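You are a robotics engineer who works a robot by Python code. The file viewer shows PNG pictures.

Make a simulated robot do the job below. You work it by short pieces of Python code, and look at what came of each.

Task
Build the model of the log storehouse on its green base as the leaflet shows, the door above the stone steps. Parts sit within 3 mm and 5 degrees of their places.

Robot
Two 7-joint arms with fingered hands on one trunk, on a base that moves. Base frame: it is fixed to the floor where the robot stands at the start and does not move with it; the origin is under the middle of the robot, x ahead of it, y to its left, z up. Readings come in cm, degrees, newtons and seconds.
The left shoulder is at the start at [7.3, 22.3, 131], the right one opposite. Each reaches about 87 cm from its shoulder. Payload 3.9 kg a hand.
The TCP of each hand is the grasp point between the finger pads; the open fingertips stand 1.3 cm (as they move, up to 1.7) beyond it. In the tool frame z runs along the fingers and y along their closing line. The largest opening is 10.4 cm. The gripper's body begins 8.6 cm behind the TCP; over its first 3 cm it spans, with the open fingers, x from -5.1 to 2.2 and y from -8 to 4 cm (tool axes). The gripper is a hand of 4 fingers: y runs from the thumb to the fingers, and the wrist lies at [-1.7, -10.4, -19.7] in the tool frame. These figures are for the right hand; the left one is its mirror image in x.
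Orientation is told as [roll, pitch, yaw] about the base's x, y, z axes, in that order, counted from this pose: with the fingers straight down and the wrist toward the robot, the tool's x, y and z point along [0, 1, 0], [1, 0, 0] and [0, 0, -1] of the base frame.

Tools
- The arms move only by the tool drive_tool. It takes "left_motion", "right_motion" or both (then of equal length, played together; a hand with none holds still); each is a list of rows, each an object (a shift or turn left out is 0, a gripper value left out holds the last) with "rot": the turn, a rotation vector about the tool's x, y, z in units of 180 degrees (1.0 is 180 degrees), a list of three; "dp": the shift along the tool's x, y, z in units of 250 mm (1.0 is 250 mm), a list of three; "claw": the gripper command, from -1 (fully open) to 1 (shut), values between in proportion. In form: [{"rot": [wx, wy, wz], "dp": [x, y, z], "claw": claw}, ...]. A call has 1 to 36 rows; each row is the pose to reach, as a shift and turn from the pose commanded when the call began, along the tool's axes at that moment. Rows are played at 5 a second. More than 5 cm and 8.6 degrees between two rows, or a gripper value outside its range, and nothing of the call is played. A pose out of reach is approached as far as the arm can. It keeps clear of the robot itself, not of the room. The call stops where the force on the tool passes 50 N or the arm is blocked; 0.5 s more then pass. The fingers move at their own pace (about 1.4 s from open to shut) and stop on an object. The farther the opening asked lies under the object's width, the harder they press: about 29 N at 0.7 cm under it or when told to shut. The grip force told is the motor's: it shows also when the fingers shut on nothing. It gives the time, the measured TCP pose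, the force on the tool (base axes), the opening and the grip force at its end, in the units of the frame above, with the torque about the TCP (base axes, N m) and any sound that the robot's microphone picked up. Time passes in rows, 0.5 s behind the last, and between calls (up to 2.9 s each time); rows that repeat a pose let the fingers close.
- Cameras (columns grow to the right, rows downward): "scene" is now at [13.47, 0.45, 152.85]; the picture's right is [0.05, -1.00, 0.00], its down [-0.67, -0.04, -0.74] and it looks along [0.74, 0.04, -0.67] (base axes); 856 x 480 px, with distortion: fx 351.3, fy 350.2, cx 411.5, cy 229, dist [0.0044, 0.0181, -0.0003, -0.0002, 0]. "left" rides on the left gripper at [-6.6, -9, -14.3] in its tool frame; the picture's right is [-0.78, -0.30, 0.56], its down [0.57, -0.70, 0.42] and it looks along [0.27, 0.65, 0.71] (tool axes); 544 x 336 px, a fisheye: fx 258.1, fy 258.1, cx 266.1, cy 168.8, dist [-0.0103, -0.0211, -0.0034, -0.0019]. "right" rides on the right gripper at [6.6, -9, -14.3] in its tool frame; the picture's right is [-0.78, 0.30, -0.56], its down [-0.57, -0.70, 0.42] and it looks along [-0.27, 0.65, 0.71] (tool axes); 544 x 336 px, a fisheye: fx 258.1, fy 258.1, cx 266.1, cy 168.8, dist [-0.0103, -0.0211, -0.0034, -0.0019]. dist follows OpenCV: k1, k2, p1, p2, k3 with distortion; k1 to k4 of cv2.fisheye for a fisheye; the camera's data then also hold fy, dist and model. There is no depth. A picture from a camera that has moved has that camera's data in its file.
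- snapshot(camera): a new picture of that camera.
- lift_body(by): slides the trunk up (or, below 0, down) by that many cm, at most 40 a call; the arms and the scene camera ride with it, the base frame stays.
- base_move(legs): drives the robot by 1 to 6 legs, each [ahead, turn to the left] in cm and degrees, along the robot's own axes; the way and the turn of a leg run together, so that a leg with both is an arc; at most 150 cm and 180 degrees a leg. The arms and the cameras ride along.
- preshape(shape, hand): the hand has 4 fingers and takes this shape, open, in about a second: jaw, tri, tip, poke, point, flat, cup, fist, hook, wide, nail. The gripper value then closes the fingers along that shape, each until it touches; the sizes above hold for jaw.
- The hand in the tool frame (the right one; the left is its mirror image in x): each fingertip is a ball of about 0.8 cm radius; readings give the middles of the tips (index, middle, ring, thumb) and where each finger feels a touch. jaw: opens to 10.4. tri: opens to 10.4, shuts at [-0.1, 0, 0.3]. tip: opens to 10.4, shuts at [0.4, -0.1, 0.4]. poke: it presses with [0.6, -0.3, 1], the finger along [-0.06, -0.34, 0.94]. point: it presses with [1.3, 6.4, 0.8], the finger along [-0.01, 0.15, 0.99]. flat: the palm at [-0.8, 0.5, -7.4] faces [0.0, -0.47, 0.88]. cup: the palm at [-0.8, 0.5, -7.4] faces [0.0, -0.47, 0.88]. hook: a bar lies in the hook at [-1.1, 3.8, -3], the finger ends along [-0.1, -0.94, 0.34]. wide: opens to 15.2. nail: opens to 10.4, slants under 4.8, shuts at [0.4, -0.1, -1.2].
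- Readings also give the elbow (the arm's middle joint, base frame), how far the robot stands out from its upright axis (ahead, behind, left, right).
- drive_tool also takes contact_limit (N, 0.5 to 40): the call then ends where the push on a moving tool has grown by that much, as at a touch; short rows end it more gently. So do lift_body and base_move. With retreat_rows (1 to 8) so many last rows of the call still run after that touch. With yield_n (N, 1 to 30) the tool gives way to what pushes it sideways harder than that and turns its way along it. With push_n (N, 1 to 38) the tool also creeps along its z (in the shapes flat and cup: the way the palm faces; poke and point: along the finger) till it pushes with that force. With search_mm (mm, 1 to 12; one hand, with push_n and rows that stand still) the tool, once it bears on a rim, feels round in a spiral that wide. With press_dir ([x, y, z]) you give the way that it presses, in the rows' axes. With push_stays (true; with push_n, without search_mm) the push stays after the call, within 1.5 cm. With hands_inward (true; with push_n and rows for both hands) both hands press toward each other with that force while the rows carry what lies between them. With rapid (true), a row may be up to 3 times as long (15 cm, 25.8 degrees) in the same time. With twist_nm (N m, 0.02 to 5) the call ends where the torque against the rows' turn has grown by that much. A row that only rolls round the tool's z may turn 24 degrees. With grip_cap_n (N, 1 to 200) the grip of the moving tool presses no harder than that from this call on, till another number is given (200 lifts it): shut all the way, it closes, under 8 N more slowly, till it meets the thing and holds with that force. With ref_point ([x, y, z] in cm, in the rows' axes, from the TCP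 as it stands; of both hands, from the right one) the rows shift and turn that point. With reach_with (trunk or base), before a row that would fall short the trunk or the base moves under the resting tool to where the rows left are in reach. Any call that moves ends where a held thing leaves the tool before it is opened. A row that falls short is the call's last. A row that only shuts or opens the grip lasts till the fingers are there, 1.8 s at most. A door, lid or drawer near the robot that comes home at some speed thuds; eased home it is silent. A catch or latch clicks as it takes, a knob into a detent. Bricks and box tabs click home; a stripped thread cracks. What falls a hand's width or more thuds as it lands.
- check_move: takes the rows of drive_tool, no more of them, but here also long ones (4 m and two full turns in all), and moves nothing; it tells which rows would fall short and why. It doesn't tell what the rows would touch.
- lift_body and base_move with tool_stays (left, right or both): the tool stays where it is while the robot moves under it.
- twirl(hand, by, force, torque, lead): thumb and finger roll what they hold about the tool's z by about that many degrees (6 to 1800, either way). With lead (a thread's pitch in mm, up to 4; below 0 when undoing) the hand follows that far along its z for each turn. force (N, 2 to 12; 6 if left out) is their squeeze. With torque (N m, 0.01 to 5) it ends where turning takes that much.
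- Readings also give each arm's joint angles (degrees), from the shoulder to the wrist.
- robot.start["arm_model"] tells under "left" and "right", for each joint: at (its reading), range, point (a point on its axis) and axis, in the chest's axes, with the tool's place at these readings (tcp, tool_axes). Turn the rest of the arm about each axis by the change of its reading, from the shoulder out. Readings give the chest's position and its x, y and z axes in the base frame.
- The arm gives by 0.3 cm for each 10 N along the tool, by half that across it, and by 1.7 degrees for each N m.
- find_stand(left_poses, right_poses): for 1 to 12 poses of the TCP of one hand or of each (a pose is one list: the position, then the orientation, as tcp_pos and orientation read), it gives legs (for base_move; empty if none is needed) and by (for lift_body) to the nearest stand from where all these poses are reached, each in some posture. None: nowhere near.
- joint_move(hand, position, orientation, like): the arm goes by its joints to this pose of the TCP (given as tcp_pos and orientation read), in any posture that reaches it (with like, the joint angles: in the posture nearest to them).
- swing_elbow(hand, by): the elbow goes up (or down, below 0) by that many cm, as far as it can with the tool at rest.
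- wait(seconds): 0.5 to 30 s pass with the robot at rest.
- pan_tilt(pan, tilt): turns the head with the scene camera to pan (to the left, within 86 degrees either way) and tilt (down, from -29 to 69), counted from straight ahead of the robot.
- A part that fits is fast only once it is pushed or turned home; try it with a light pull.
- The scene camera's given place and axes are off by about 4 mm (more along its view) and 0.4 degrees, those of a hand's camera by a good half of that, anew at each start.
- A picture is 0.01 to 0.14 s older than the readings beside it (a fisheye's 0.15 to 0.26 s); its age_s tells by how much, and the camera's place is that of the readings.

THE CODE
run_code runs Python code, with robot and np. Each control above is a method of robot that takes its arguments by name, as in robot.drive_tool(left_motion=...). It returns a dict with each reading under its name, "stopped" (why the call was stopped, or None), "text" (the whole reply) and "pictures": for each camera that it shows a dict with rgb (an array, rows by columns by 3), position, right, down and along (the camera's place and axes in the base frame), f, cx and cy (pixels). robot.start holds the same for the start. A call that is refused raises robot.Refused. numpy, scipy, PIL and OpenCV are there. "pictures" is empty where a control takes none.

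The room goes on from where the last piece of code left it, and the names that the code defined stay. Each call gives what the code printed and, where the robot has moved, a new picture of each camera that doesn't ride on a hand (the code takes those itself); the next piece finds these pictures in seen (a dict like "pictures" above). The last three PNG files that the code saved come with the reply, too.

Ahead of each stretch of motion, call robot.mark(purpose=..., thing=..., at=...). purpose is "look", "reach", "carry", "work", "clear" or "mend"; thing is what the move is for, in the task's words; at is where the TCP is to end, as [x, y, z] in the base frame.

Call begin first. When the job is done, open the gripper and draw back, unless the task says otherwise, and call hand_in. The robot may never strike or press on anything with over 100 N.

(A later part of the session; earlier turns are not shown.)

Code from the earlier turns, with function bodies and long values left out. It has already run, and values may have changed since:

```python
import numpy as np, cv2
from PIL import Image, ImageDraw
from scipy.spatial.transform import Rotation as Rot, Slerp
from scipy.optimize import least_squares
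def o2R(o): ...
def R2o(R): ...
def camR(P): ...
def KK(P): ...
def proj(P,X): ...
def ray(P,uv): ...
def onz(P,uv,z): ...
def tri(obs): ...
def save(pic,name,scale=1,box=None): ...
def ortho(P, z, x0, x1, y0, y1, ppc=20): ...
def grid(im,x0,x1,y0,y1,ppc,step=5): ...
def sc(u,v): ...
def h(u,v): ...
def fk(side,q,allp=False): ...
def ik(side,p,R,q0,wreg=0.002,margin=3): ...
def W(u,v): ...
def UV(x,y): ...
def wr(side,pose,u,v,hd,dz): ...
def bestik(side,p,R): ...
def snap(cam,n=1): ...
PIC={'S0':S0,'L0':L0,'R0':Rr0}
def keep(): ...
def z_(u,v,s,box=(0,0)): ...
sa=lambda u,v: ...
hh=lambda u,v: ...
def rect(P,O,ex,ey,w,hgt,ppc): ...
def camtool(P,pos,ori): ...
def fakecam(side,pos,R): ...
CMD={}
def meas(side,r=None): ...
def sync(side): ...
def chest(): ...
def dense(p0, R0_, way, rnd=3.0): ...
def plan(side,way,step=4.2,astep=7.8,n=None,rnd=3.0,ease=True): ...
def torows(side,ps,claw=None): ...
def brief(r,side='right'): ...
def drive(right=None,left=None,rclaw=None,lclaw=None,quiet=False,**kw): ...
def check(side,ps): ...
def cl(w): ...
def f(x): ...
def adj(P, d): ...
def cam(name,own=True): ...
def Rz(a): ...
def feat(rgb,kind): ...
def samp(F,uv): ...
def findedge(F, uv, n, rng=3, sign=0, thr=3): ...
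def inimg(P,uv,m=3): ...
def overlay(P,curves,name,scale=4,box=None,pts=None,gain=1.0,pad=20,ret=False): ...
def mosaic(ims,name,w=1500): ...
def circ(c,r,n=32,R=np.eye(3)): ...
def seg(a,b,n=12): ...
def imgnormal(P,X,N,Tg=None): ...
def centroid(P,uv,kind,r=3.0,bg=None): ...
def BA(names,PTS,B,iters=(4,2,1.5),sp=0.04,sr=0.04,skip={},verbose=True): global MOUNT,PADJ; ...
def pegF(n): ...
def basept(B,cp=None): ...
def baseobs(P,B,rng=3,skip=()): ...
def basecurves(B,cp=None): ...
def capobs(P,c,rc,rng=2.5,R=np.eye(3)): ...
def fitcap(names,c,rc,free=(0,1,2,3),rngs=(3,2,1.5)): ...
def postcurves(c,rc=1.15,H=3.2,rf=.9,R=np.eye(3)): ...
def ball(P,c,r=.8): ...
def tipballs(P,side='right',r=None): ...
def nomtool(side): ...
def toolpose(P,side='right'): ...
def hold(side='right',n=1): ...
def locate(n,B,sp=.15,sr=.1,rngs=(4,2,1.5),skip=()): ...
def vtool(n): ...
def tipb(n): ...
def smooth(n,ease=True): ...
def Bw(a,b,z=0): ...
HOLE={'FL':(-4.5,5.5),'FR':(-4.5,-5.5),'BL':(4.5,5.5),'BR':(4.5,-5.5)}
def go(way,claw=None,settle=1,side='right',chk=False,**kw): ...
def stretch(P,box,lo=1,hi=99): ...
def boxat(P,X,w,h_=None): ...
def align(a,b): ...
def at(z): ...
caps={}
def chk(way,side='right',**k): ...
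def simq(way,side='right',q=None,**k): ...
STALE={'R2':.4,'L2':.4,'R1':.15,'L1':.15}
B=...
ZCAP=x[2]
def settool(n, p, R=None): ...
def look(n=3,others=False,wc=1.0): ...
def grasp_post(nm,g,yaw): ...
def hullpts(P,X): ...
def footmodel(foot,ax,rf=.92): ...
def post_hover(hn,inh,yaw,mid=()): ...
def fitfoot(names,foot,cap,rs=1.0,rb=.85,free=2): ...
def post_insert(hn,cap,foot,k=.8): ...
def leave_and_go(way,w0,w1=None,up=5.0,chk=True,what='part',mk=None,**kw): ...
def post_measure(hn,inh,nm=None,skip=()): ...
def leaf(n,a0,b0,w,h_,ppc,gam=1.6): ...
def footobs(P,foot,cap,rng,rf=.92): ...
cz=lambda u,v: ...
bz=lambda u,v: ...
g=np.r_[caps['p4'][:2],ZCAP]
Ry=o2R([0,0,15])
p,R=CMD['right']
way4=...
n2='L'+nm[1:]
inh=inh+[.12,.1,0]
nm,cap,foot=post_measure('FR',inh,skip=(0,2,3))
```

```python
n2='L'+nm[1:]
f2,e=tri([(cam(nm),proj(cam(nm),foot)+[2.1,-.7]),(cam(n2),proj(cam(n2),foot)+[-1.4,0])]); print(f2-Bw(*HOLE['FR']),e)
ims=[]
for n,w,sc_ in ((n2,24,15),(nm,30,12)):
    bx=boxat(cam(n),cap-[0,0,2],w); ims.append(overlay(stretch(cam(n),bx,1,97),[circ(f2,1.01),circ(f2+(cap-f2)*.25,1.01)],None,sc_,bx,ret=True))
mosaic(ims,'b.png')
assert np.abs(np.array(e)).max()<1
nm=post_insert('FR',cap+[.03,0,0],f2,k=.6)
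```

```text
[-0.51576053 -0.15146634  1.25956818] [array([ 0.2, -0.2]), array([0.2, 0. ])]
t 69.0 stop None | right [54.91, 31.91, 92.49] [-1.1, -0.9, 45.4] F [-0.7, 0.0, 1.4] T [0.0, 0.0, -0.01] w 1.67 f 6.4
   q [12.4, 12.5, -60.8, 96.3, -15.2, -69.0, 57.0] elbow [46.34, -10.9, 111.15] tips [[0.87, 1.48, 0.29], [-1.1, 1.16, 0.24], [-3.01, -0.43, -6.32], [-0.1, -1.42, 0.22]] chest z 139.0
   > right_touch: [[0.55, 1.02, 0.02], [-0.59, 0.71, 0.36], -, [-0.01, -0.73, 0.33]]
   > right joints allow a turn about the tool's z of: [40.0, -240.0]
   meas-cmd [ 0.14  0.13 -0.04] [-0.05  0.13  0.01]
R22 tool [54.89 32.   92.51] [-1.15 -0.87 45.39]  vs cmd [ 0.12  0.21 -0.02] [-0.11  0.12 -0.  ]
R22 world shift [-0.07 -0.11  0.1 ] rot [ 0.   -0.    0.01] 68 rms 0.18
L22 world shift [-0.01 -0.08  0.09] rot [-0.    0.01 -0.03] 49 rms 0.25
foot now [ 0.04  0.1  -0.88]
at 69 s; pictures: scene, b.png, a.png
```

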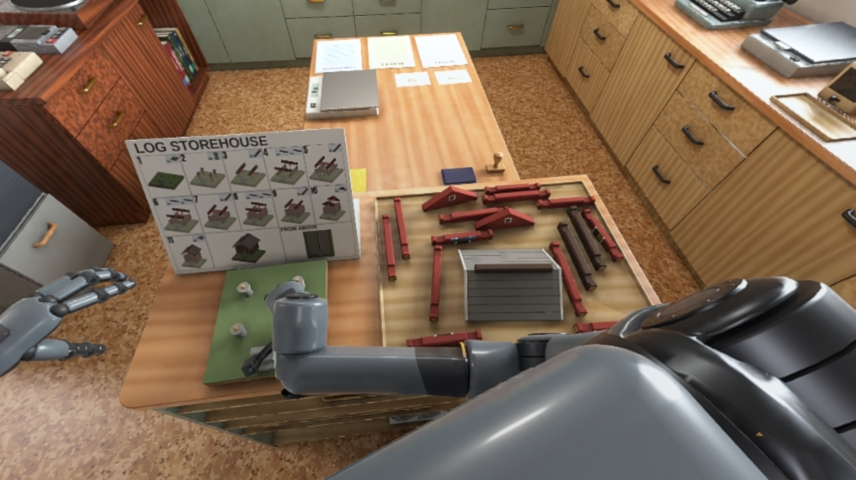

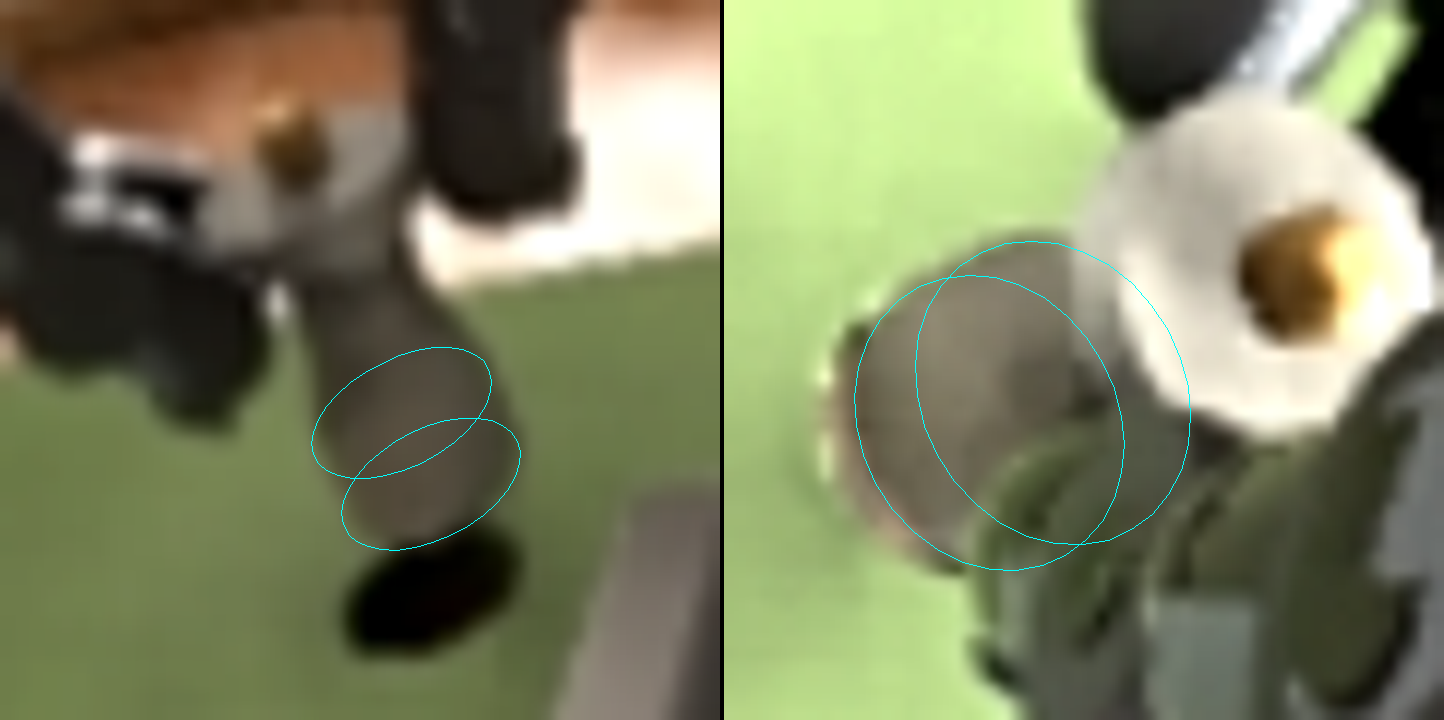

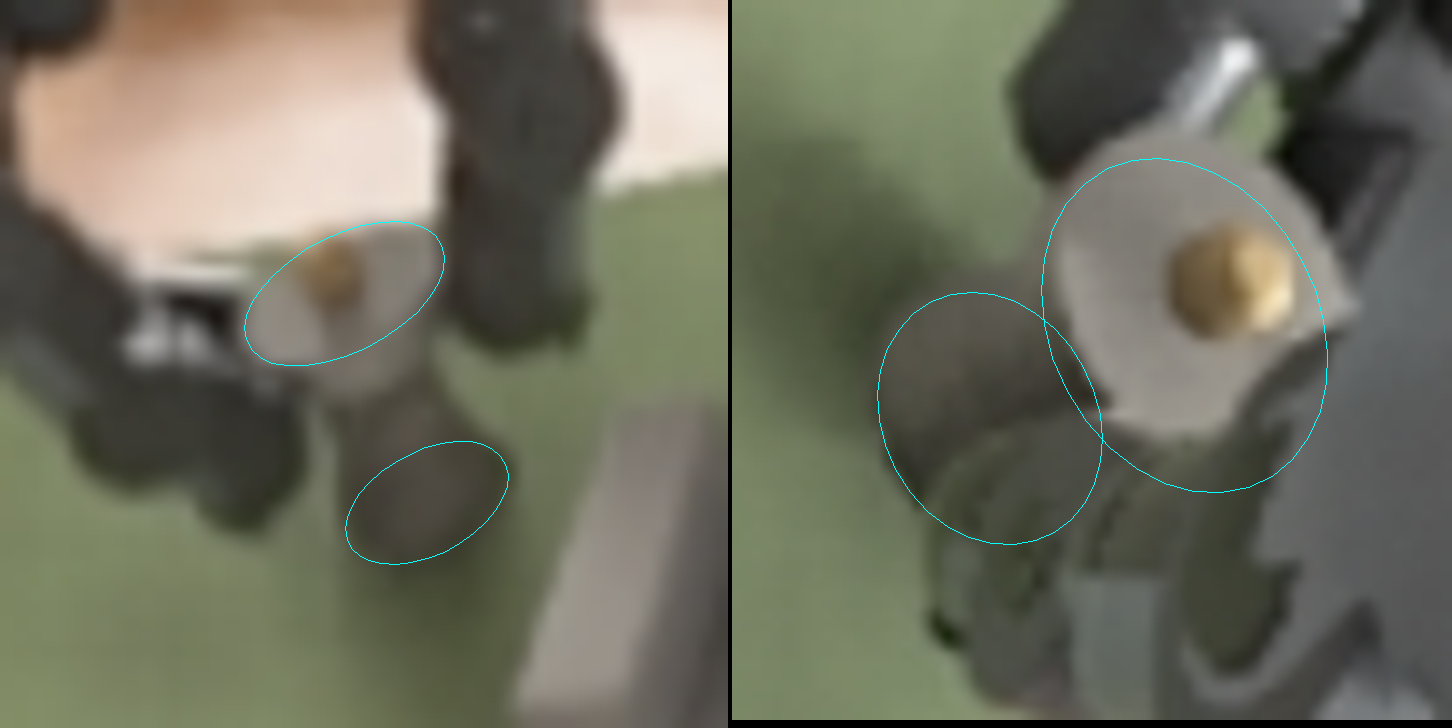

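```python
P=dict(PIC['R19']); P['rgb']=(255*(P['rgb']/255.)**(1/1.3)).astype(np.uint8)
save(P,'a.png',9,(130,55,300,200)); save(P,'b.png',8,(20,130,200,325))
save(PIC['R11'],'c.png',9,(190,35,345,160))
```

```text
at 69 s; pictures: a.png, b.png, c.png
```

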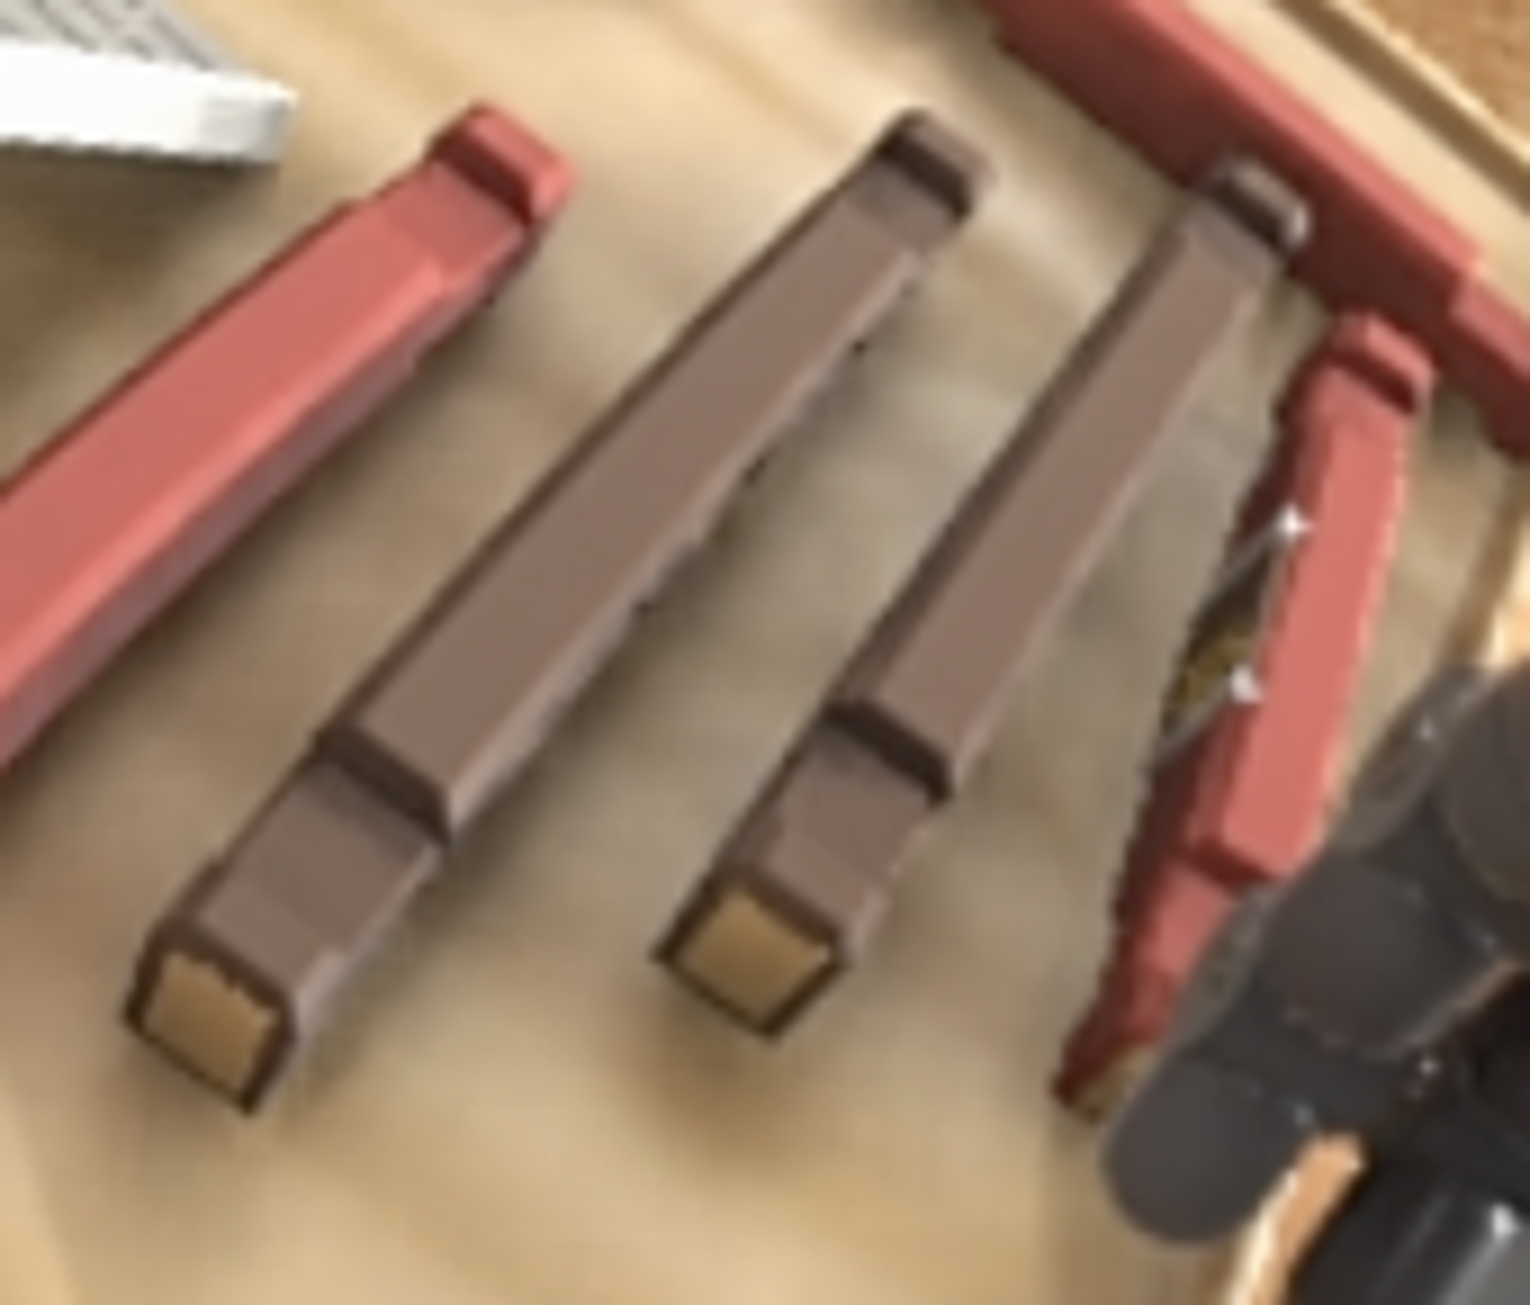

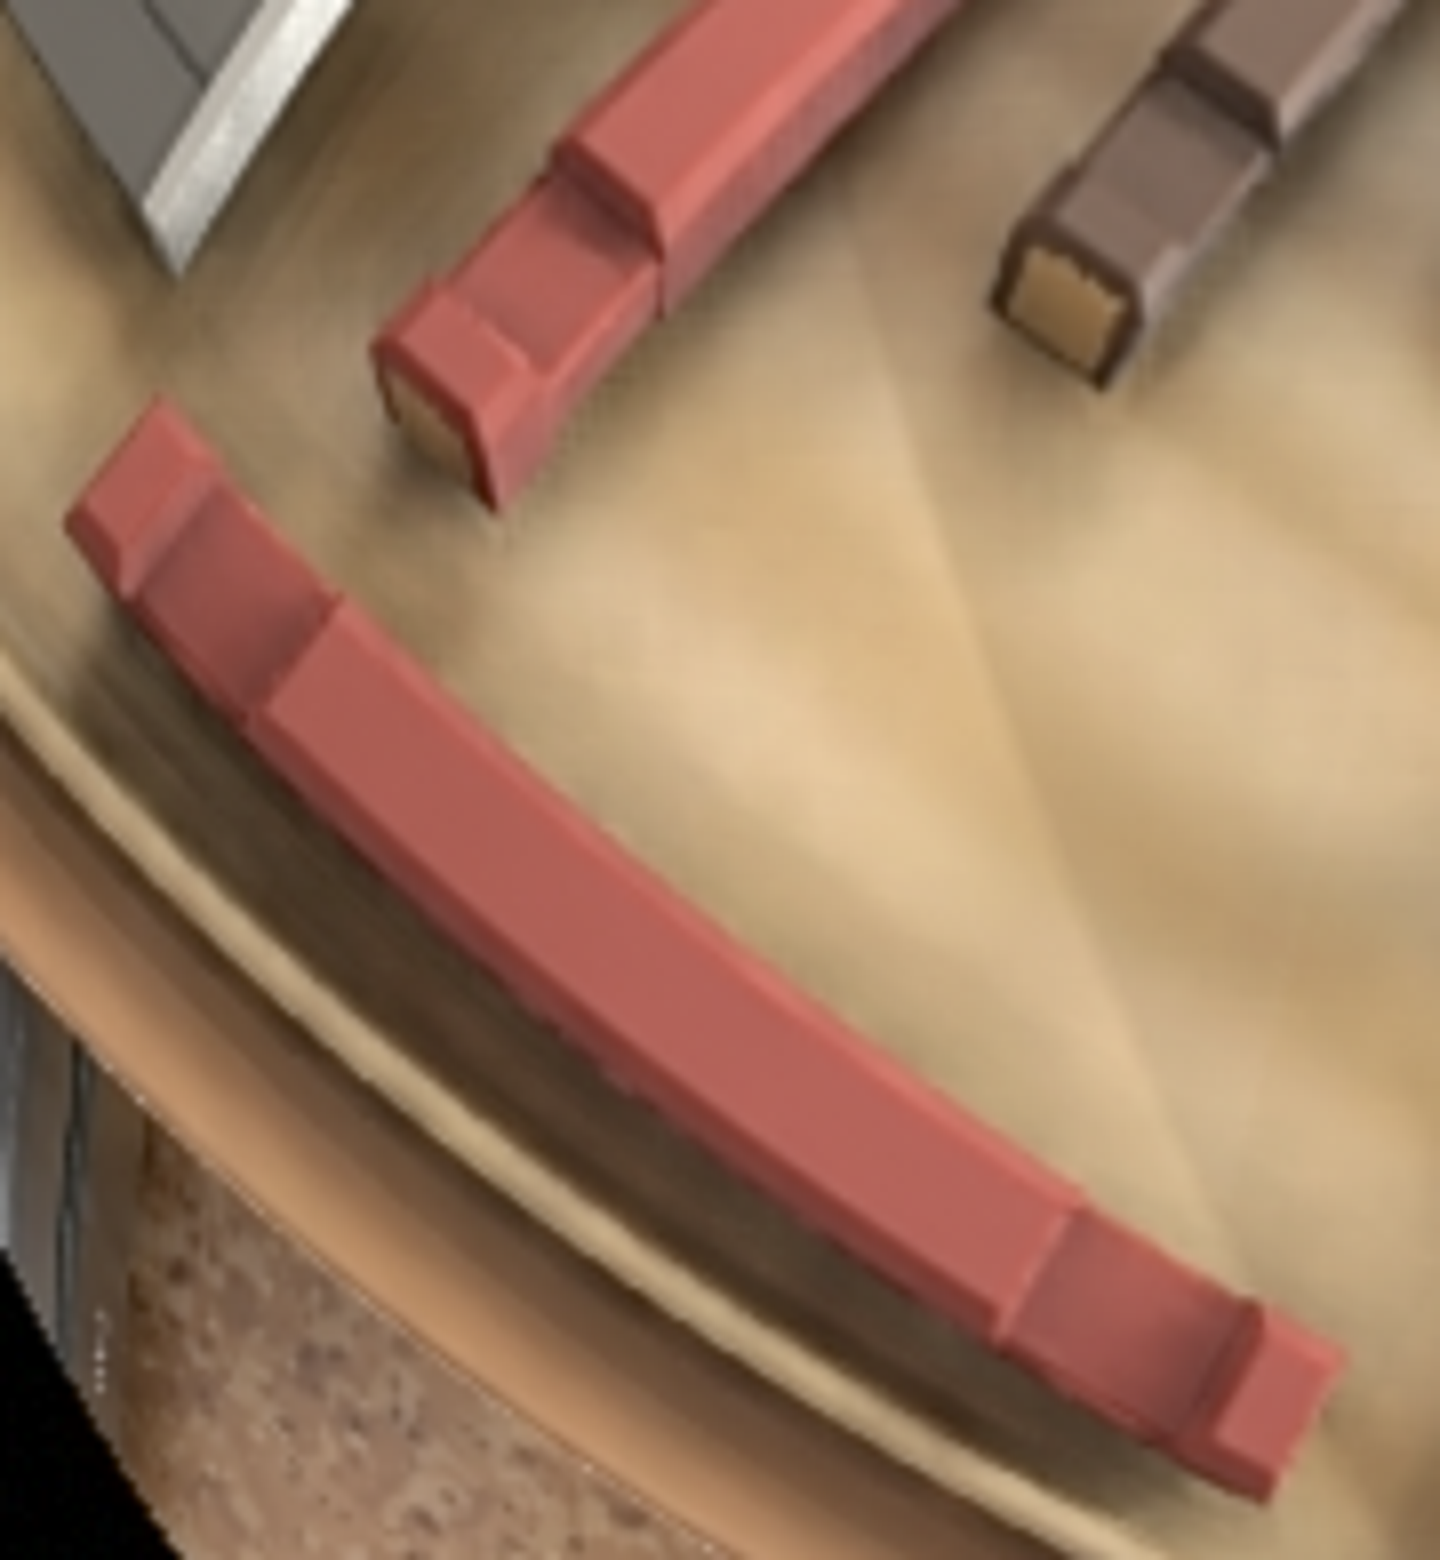

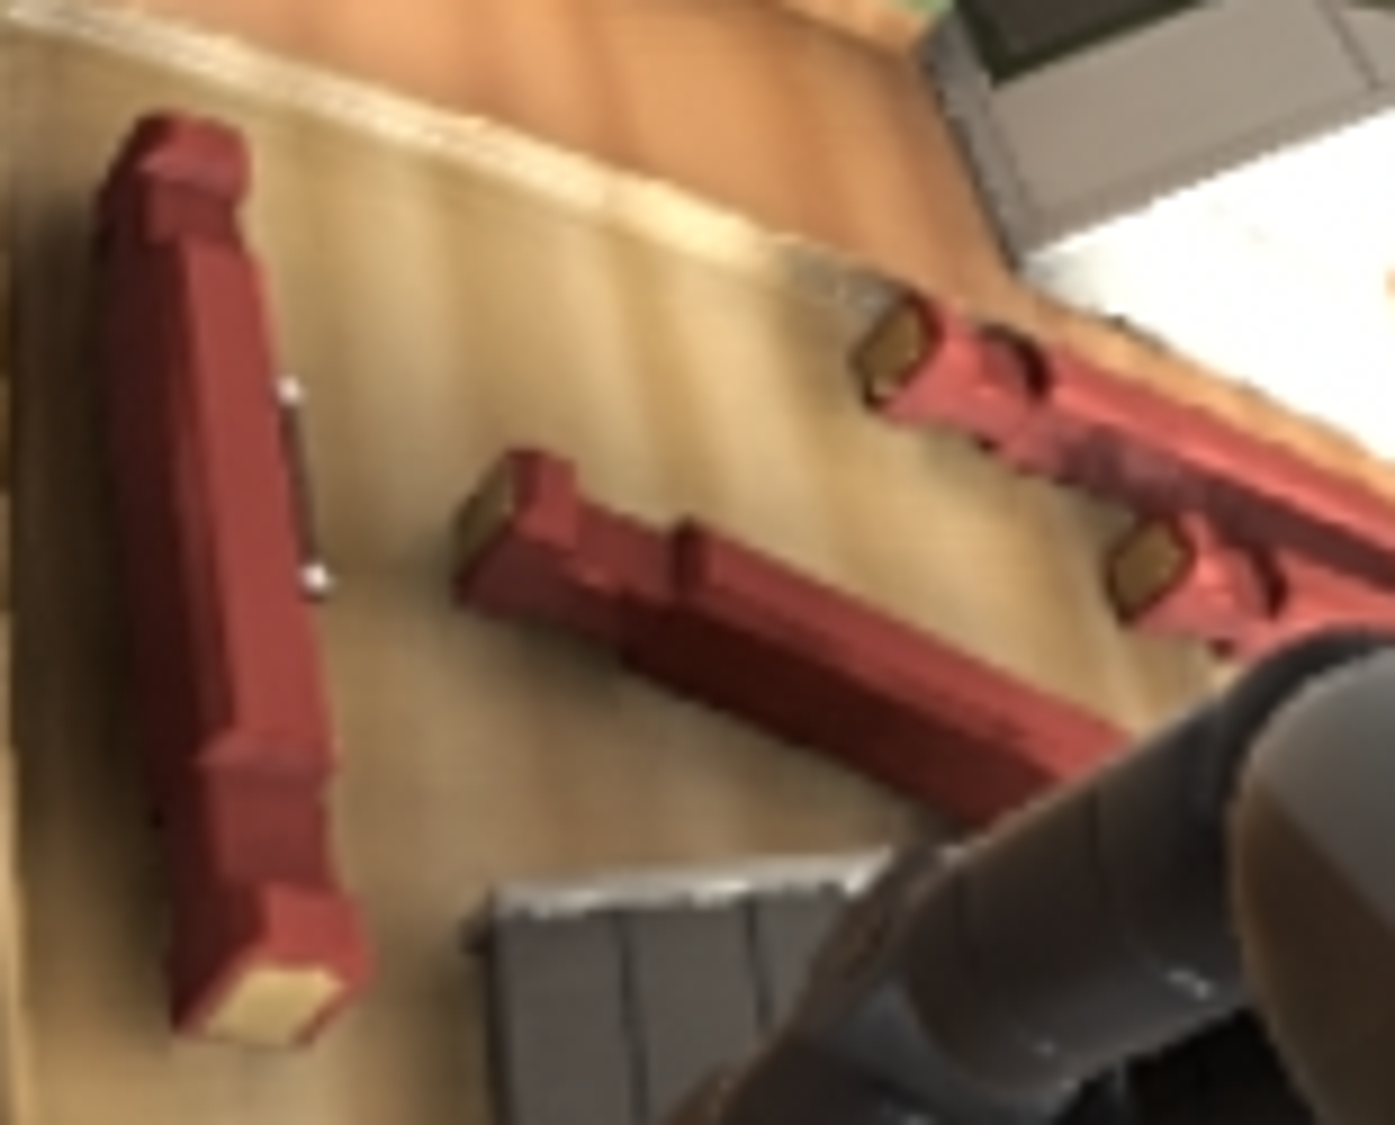

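```python
lib7=r'''
def octa(w,h,c): return np.array([(w,h-c),(w-c,h),(-w+c,h),(-w,h-c),(-w,-h+c),(-w+c,-h),(w-c,-h),(w,-h+c)])
class Prism:
    # polygon (CCW, in the two other axes) drawn out along axis ax from a to b
    def __init__(s,poly,a,b,ax=0): s.poly=np.array(poly,float); s.a=a; s.b=b; s.ax=ax
    def p3(s,t,q):
        t=np.broadcast_to(t,q.shape[:-1])[...,None]
        return np.concatenate([t,q],-1) if s.ax==0 else np.concatenate([q[...,:1],t,q[...,1:]],-1)
    def planes(s):
        e=np.roll(s.poly,-1,0)-s.poly; n=np.stack([e[:,1],-e[:,0]],1); n/=np.linalg.norm(n,axis=1)[:,None]+1e-12
        N=s.p3(0.,n); d=(n*s.poly).sum(1); A=s.p3(1.,np.zeros((1,2)))
        return np.vstack([N,A,-A]),np.r_[d,s.b,-s.a]
    def edges(s):
        N,_=s.planes(); m=len(s.poly); E=[]
        for i in range(m):
            E.append((s.p3(s.a,s.poly[i]),s.p3(s.b,s.poly[i]),N[i-1],N[i]))
            E.append((s.p3(s.a,s.poly[i]),s.p3(s.a,s.poly[(i+1)%m]),N[i],N[-1]))
            E.append((s.p3(s.b,s.poly[i]),s.p3(s.b,s.poly[(i+1)%m]),N[i],N[-2]))
        return E
def logparts(D):
    L,s_,nw,w,h,c,nh,nwid=D; o=octa(w,h,c); k=octa(nwid,nh,.06)
    return [Prism(o,-L,-s_-nw),Prism(k,-s_-nw,-s_+nw),Prism(o,-s_+nw,s_-nw),Prism(k,s_-nw,s_+nw),Prism(o,s_+nw,L)]
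def alledges(parts): return [np.array(a) for a in zip(*[e for p in parts for e in p.edges()])]
def hits(parts,O,Dv,tmax=None):
    hit=np.zeros(len(O),bool)
    for p in parts:
        N,d=p.planes(); den=Dv@N.T; num=d-O@N.T
        with np.errstate(divide='ignore',invalid='ignore'): t=num/den
        tin=np.where(den<-1e-9,t,-1e9).max(1); tout=np.where(den>1e-9,t,1e9).min(1); par=((np.abs(den)<=1e-9)&(num<0)).any(1)
        hit|=(np.maximum(tin,0)<tout-1e-4)&~par&(tin<1)
    return hit
from matplotlib.path import Path as MPath
HANDM=MPath(np.array([(850,255),(812,275),(755,312),(708,338),(682,385),(640,425),(612,490),(625,525),(690,530),(672,562),(640,570),(590,590),(578,630),(595,675),(680,700),(785,720),(822,686),(922,592),(950,675),(1050,765),(1060,850),(1370,850),(1370,370),(1270,385),(1180,440),(1050,330),(920,265)])/2.5)
def samples(parts,T,P,others=(),sp=2.2,mask=None):
    # T=(pos,R); returns edge index, fraction of visible sample points
    A,Bb,N1,N2=alledges(parts); p,R=T; c=R.T@(P['position']-p)
    ln=np.linalg.norm(proj(P,A@R.T+p)-proj(P,Bb@R.T+p),axis=1); I=[];F=[]
    for i in range(len(A)):
        if ln[i]<2.0: continue
        n=max(1,min(60,int(ln[i]/sp))); I+=[i]*n; F+=list((np.arange(n)+.5)/n)
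    I=np.array(I);F=np.array(F); X=A[I]+F[:,None]*(Bb[I]-A[I]); V=c-X; V/=np.linalg.norm(V,axis=1)[:,None]
    f1=(N1[I]*V).sum(1); f2=(N2[I]*V).sum(1); nn=N1[I]+N2[I]; nn/=np.linalg.norm(nn,axis=1)[:,None]
    Xo=X+.012*N1[I]+.012*N2[I]; Xi=X+.012*N1[I]-.012*N2[I]
    vis=((f1>0)|(f2>0))&(~hits(parts,Xo,c-Xo)|(~hits(parts,Xi,c-Xi)&(f1>0)))
    Xw=X@R.T+p
    for pr,(po,Ro) in others:
        O=(Xw+.03*nn@R.T-po)@Ro; vis&=~hits(pr,O,Ro.T@(P['position']-po)-O)
    u=proj(P,Xw); vis&=inimg(P,u)
    if mask is not None: vis&=~mask.contains_points(u)
    sil=(f1>0)!=(f2>0); wgt=np.where(sil,1.,np.clip(1.2*np.linalg.norm(N1[I]-N2[I],axis=1)-.45,.3,1))
    return I[vis],F[vis],wgt[vis]
def epts(parts,T,I,F):
    A,Bb,N1,N2=alledges(parts); X=A[I]+F[:,None]*(Bb[I]-A[I]); Tg=Bb[I]-A[I]; Tg/=np.linalg.norm(Tg,axis=1)[:,None]
    return X@T[1].T+T[0],Tg@T[1].T,(N1[I]+N2[I])@T[1].T
def chans(P):
    a=P['rgb'].astype(np.float32); a=np.sqrt(a+10)*22
    return [a@np.array([.3,.59,.11],np.float32),1.3*(a[...,0]-a[...,1])]
def modelobs(parts,T,n,rng,others=(),mask='auto',thr=2.5):
    P=cam(n); m=(HANDM if n[0]=='R' else None) if isinstance(mask,str) else mask
    I,F,wg=samples(parts,T,P,others,mask=m)
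    if len(I)==0: return I,F,np.zeros((0,2)),np.zeros((0,2)),wg
    X,Tg,N=epts(parts,T,I,F); u,nn=imgnormal(P,X,N,Tg)
    e,ok,g=findedge(chans(P),u,nn,rng,0,thr); wg=wg*np.clip(g/12,.2,1)
    return I[ok],F[ok],e[ok],nn[ok],wg[ok]
def rob(d,s=.45): return np.sign(d)*s*np.sqrt(np.log1p((d/s)**2))
def Tof(x): return np.array(x[:3]),Rot.from_euler('xyz',x[3:6],degrees=True).as_matrix()
def xof(T): return np.r_[T[0],Rot.from_matrix(T[1]).as_euler('xyz',degrees=True)]
def fitmodel(mk,D,x0,names,sig,dsig=None,rngs=(3,2,1.3),others=(),masks={},verbose=True,prior=None):
    # sig: prior widths (0 = fixed) of x,y,z,roll,pitch,yaw; dsig likewise for the sizes
    y0=np.r_[x0,D].astype(float); sg=np.r_[sig,np.zeros(len(D)) if dsig is None else dsig]; fr=np.where(sg>0)[0]; y=y0.copy()
    if prior is not None: y0[:6]=prior
    for rng in rngs:
        O={n:modelobs(mk(y[6:]),Tof(y),n,rng,others,masks.get(n,'auto')) for n in names}; Cs={n:cam(n) for n in names}
        def res(z):
            yy=y.copy(); yy[fr]=z; out=[]; pr=mk(yy[6:]); T=Tof(yy); A,Bb,_,_=alledges(pr)
            for n in names:
                I,F,e,nn,wg=O[n]
                if len(I): out.append(rob(((proj(Cs[n],(A[I]+F[:,None]*(Bb[I]-A[I]))@T[1].T+T[0])-e)*nn).sum(1),max(.4,rng/3.5))*np.sqrt(wg)/.6)
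            return np.concatenate(out+[(z-y0[fr])/sg[fr]])
        s=least_squares(res,y[fr],method='lm'); y[fr]=s.x
    sd=np.zeros(len(y)); sd[fr]=np.sqrt(np.diag(np.linalg.inv(s.jac.T@s.jac)))
    if verbose: print('fit',y[:6].round(2),'sd',sd[:6].round(2),(y[6:].round(3) if dsig is not None else ''),'n',[len(O[n][0]) for n in names],'rms',np.sqrt(np.mean(s.fun**2)).round(2))
    return y[:6].copy(),y[6:].copy()
def draw(n,items,scale=6,box=None,gain=1.3,others=(),pad=10,name=None,extra=(),maxw=1500,mask='auto'):
    P=cam(n); pts=[]
    for k,(parts,T) in enumerate(items):
        I,F,_=samples(parts,T,P,list(others)+[it for j,it in enumerate(items) if j!=k],sp=1.3,mask=(HANDM if n[0]=='R' else None) if isinstance(mask,str) else mask)
        if len(I): pts.append(proj(P,epts(parts,T,I,F)[0]))
    u=np.vstack(pts); H,Wd=P['rgb'].shape[:2]
    if box is None: box=(int(max(0,u[:,0].min()-pad)),int(max(0,u[:,1].min()-pad)),int(min(Wd,u[:,0].max()+pad)),int(min(H,u[:,1].max()+pad)))
    scale=min(scale,maxw/(box[2]-box[0]),1300/(box[3]-box[1]))
    im=overlay(P,list(extra),None,scale,box,gain=gain,ret=True); Dr=ImageDraw.Draw(im)
    for q in (u-np.array(box[:2])+.5)*scale-.5: Dr.point([tuple(q),(q[0]+1,q[1])],fill=(0,255,255))
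    if name: im.save(name)
    return im
'''
try:
    import matplotlib; print('mpl ok')
except Exception as e:
    print(e)
    lib7=lib7.replace("from matplotlib.path import Path as MPath","class MPath:\n    def __init__(s,v): s.v=np.array(v,np.float32)\n    def contains_points(s,u): return np.array([cv2.pointPolygonTest(s.v,(float(a),float(b)),False)>=0 for a,b in u],bool)")
exec(lib7)
ZT=ZCAP-3.2; print(ZT)
bb=lambda u,v:z_(u,v,8,(20,130)); aa=lambda u,v:z_(u,v,9,(130,55))
for nme,pts in (('M',[bb(78,505),bb(150,410),bb(1285,1475),bb(1335,1370),bb(265,708),bb(328,617),bb(1005,1315),bb(1068,1215),bb(125,550),bb(1218,1420)]),('K',[bb(398,340),bb(478,405),aa(488,108),aa(565,170)]),('dk1',[aa(200,915),aa(275,985),aa(920,112),aa(985,160)]),('dk2',[aa(752,865),aa(830,925),aa(1245,160),aa(1300,205)])):
    print(nme,onz(cam('R19'),np.array(pts),ZT+1.9)[:,:2].round(2).tolist())
```

```text
No module named 'matplotlib'
88.71817523401722
M [[61.63, -24.21], [62.9, -23.93], [64.73, -38.89], [65.91, -38.61], [62.29, -27.14], [63.41, -26.87], [64.06, -35.92], [65.24, -35.73], [61.87, -24.93], [64.72, -38.05]]
K [[65.68, -25.05], [66.01, -26.15], [83.06, -21.07], [83.31, -22.43]]
dk1 [[72.53, -28.22], [72.66, -29.23], [89.75, -23.76], [90.08, -24.93]]
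dk2 [[77.99, -31.27], [78.23, -32.33], [95.45, -26.83], [95.72, -27.99]]
at 69 s; pictures: none, as the robot has not moved
```

```python
DS=np.array([7.5,5.5,1.05,.9,.95,.3,.48,.85]); DL=np.array([9.0,7.0,1.05,.9,.95,.3,.48,.85])
STALE['R19']=.1
ds=[.3,.3,.2,.2,.2,.15,.2,.2]
def fitfree(D,x,names,ds=ds):
    mk=logparts
    x=np.array(x,float)
    x,_=fitmodel(mk,D,x,names,[.5,.5,0,0,0,3],rngs=(5,3),verbose=False)
    return fitmodel(mk,D,x,names,[.5,.5,.15,0,0,3],ds,rngs=(2.5,2,1.5,1.2))
xM,DM=fitfree(DS,[63.8,-31.4,ZT+.95,0,0,101.8],['R19','R20'])
xK,DK=fitfree(DL,[74.5,-23.7,ZT+.95,0,0,12.7],['R19','R20'])
xd,Dd=fitfree(DL,[81.25,-26.5,ZT+.95,0,0,14.2],['R19','R20'])
draw('R19',[(logparts(DM),Tof(xM)),(logparts(DK),Tof(xK)),(logparts(Dd),Tof(xd))],6,name='a.png')
draw('R20',[(logparts(DM),Tof(xM)),(logparts(DK),Tof(xK)),(logparts(Dd),Tof(xd))],6,name='b.png')
```

```text
fit [ 63.77 -31.37  89.61   0.     0.   101.58] sd [0.01 0.01 0.1  0.   0.   0.03] [ 7.625  5.714  1.109  0.951  0.717  0.373 -0.044  0.946] n [438, 501] rms 0.46
fit [ 74.27 -23.82  89.85   0.     0.    12.77] sd [0.04 0.03 0.06 0.   0.   0.04] [8.879 6.956 1.067 0.888 1.139 0.26  0.516 0.898] n [355, 427] rms 0.4
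fit [ 81.08 -26.63  89.63   0.     0.    14.12] sd [0.08 0.03 0.08 0.   0.   0.05] [8.91  7.091 1.115 0.854 1.169 0.008 0.446 0.924] n [285, 300] rms 0.48
at 69 s; pictures: a.png, b.png
```

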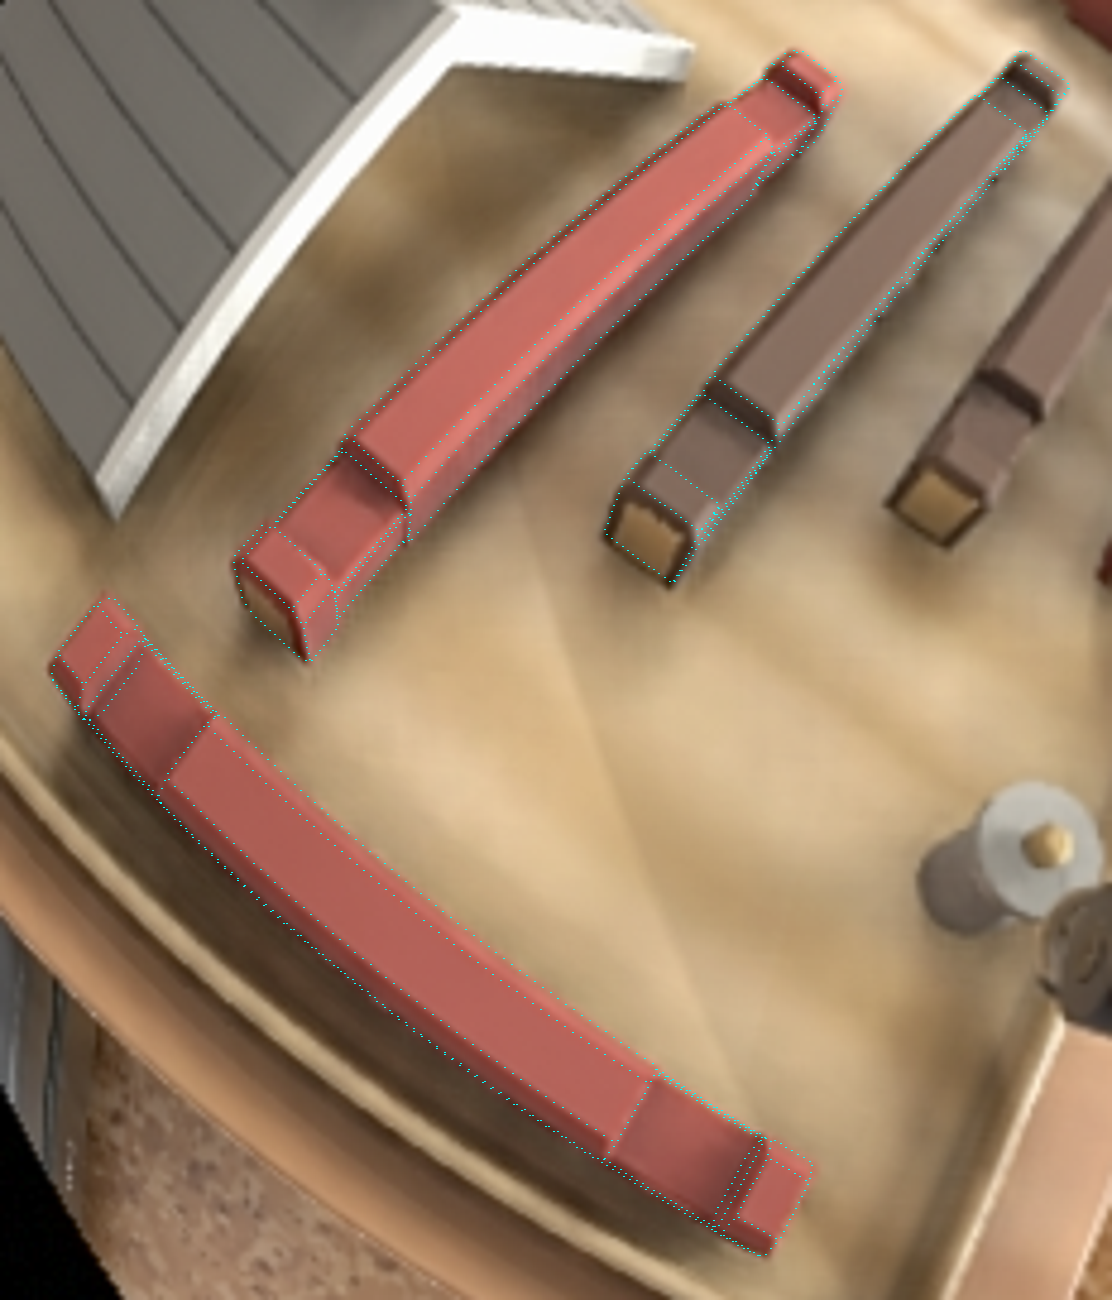

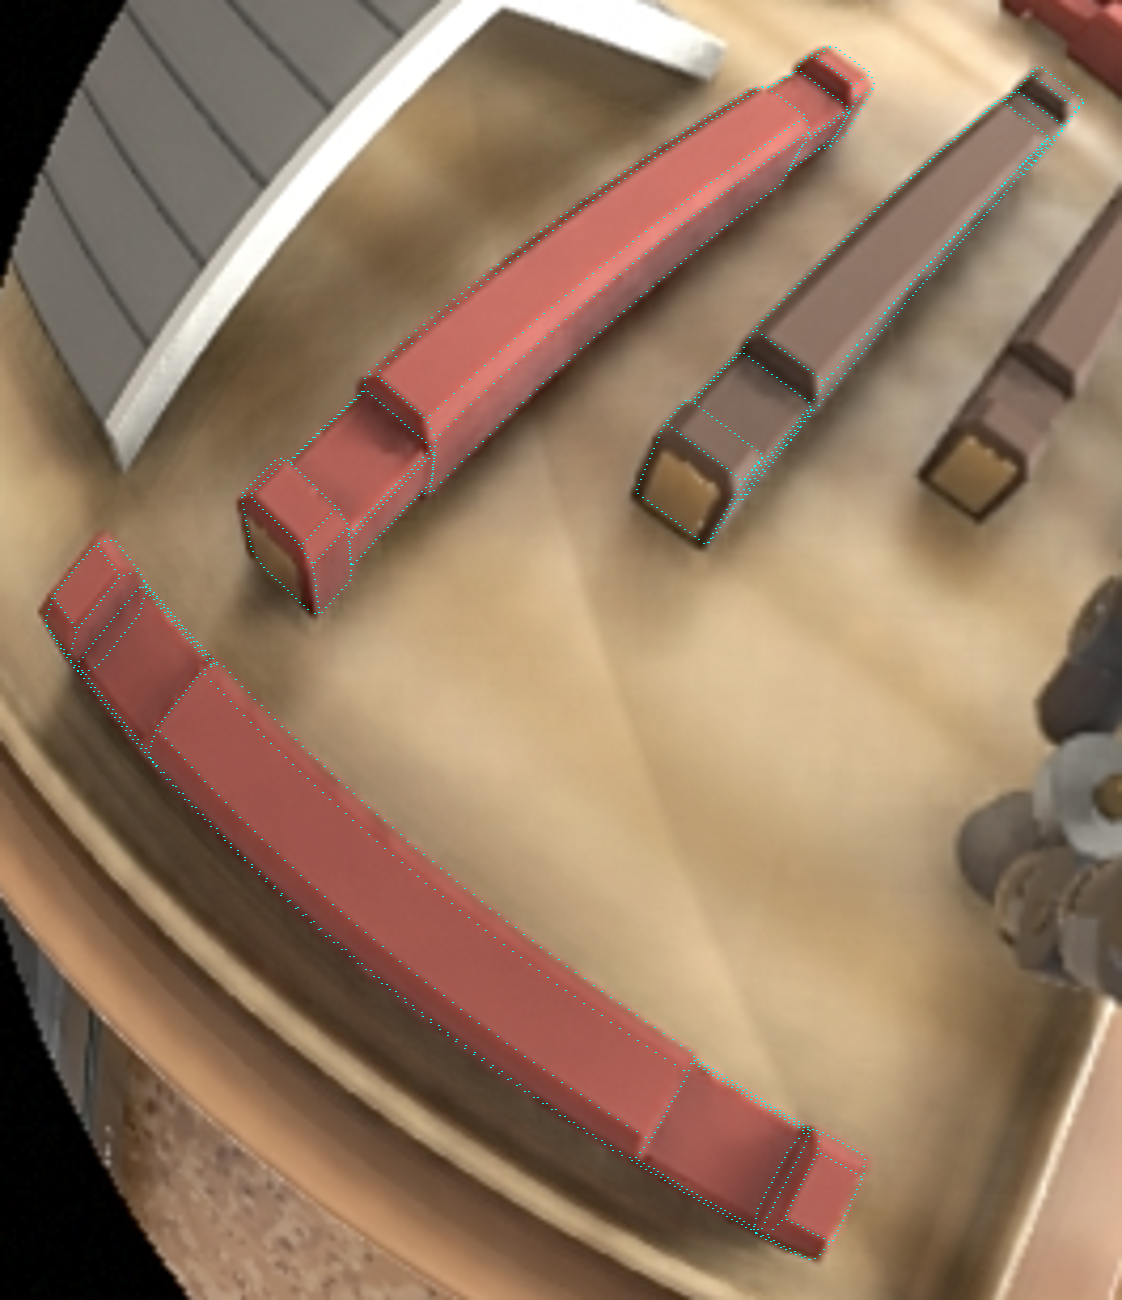

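```python
DS=np.array([7.4,5.5,1.06,.9,1.1,.28,.55,.86]); DL=DS.copy(); DL[:2]=8.9,7.0
ZL=ZT+1.1
ds2=[.15,.15,.1,.1,.05,.05,.05,.05]
xM,DM=fitmodel(logparts,DS,np.r_[xM[:2],ZL,0,0,xM[5]],['R19','R20'],[.5,.5,.1,0,0,3],ds2,rngs=(2,1.5,1.2))
xK,DK=fitmodel(logparts,DL,np.r_[xK[:2],ZL,0,0,xK[5]],['R19','R20'],[.5,.5,.1,0,0,3],ds2,rngs=(2,1.5,1.2))
xd,Dd=fitmodel(logparts,DL,np.r_[xd[:2],ZL,0,0,xd[5]],['R19','R20'],[.5,.5,.1,0,0,3],ds2,rngs=(2,1.5,1.2))
xD,DD=fitmodel(logparts,DS,[57,2.8,ZL,0,0,102],['R11','R15','R12','R16'],[.5,.5,.1,0,0,3],ds2,rngs=(6,4,2,1.5,1.2))
xC,DC=fitmodel(logparts,DL,[70,5.8,ZL,0,0,2],['R1'],[.5,.5,0,0,0,3],ds2,rngs=(6,4,2,1.5,1.2))
locate('S19',B,skip=(0,2,3)); S=snap('scene',10)
save(grid(ortho(cam('S19'),ZT+2.0,50,108,-44,26,20),50,108,-44,26,20),'a.png')
```

```text
fit [ 63.74 -31.44  89.73   0.     0.   101.6 ] sd [0.01 0.01 0.07 0.   0.   0.03] [7.497 5.555 1.08  0.917 1.043 0.348 0.438 0.906] n [448, 500] rms 0.5
fit [ 74.24 -23.84  89.89   0.     0.    12.78] sd [0.04 0.03 0.05 0.   0.   0.04] [8.904 6.936 1.066 0.888 1.132 0.26  0.532 0.89 ] n [356, 433] rms 0.39
fit [ 80.99 -26.64  89.73   0.     0.    14.21] sd [0.07 0.03 0.07 0.   0.   0.05] [8.883 7.044 1.073 0.874 1.162 0.239 0.479 0.902] n [300, 305] rms 0.49
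fit [ 56.67   2.47  89.84   0.     0.   101.97] sd [0.02 0.09 0.06 0.   0.   0.12] [7.239 5.316 1.17  0.662 1.028 0.543 0.232 0.772] n [138, 113, 159, 129] rms 0.73
fit [69.7   5.23 89.82  0.    0.    2.6 ] sd [0.03 0.01 0.   0.   0.   0.1 ] [9.07  7.381 1.122 0.924 1.082 0.047 0.555 0.893] n [259] rms 0.51
S19 world shift [ 0.01  0.   -0.  ] rot [-0.   -0.   -0.03] 112 rms 0.19
at 69 s; pictures: a.png
```

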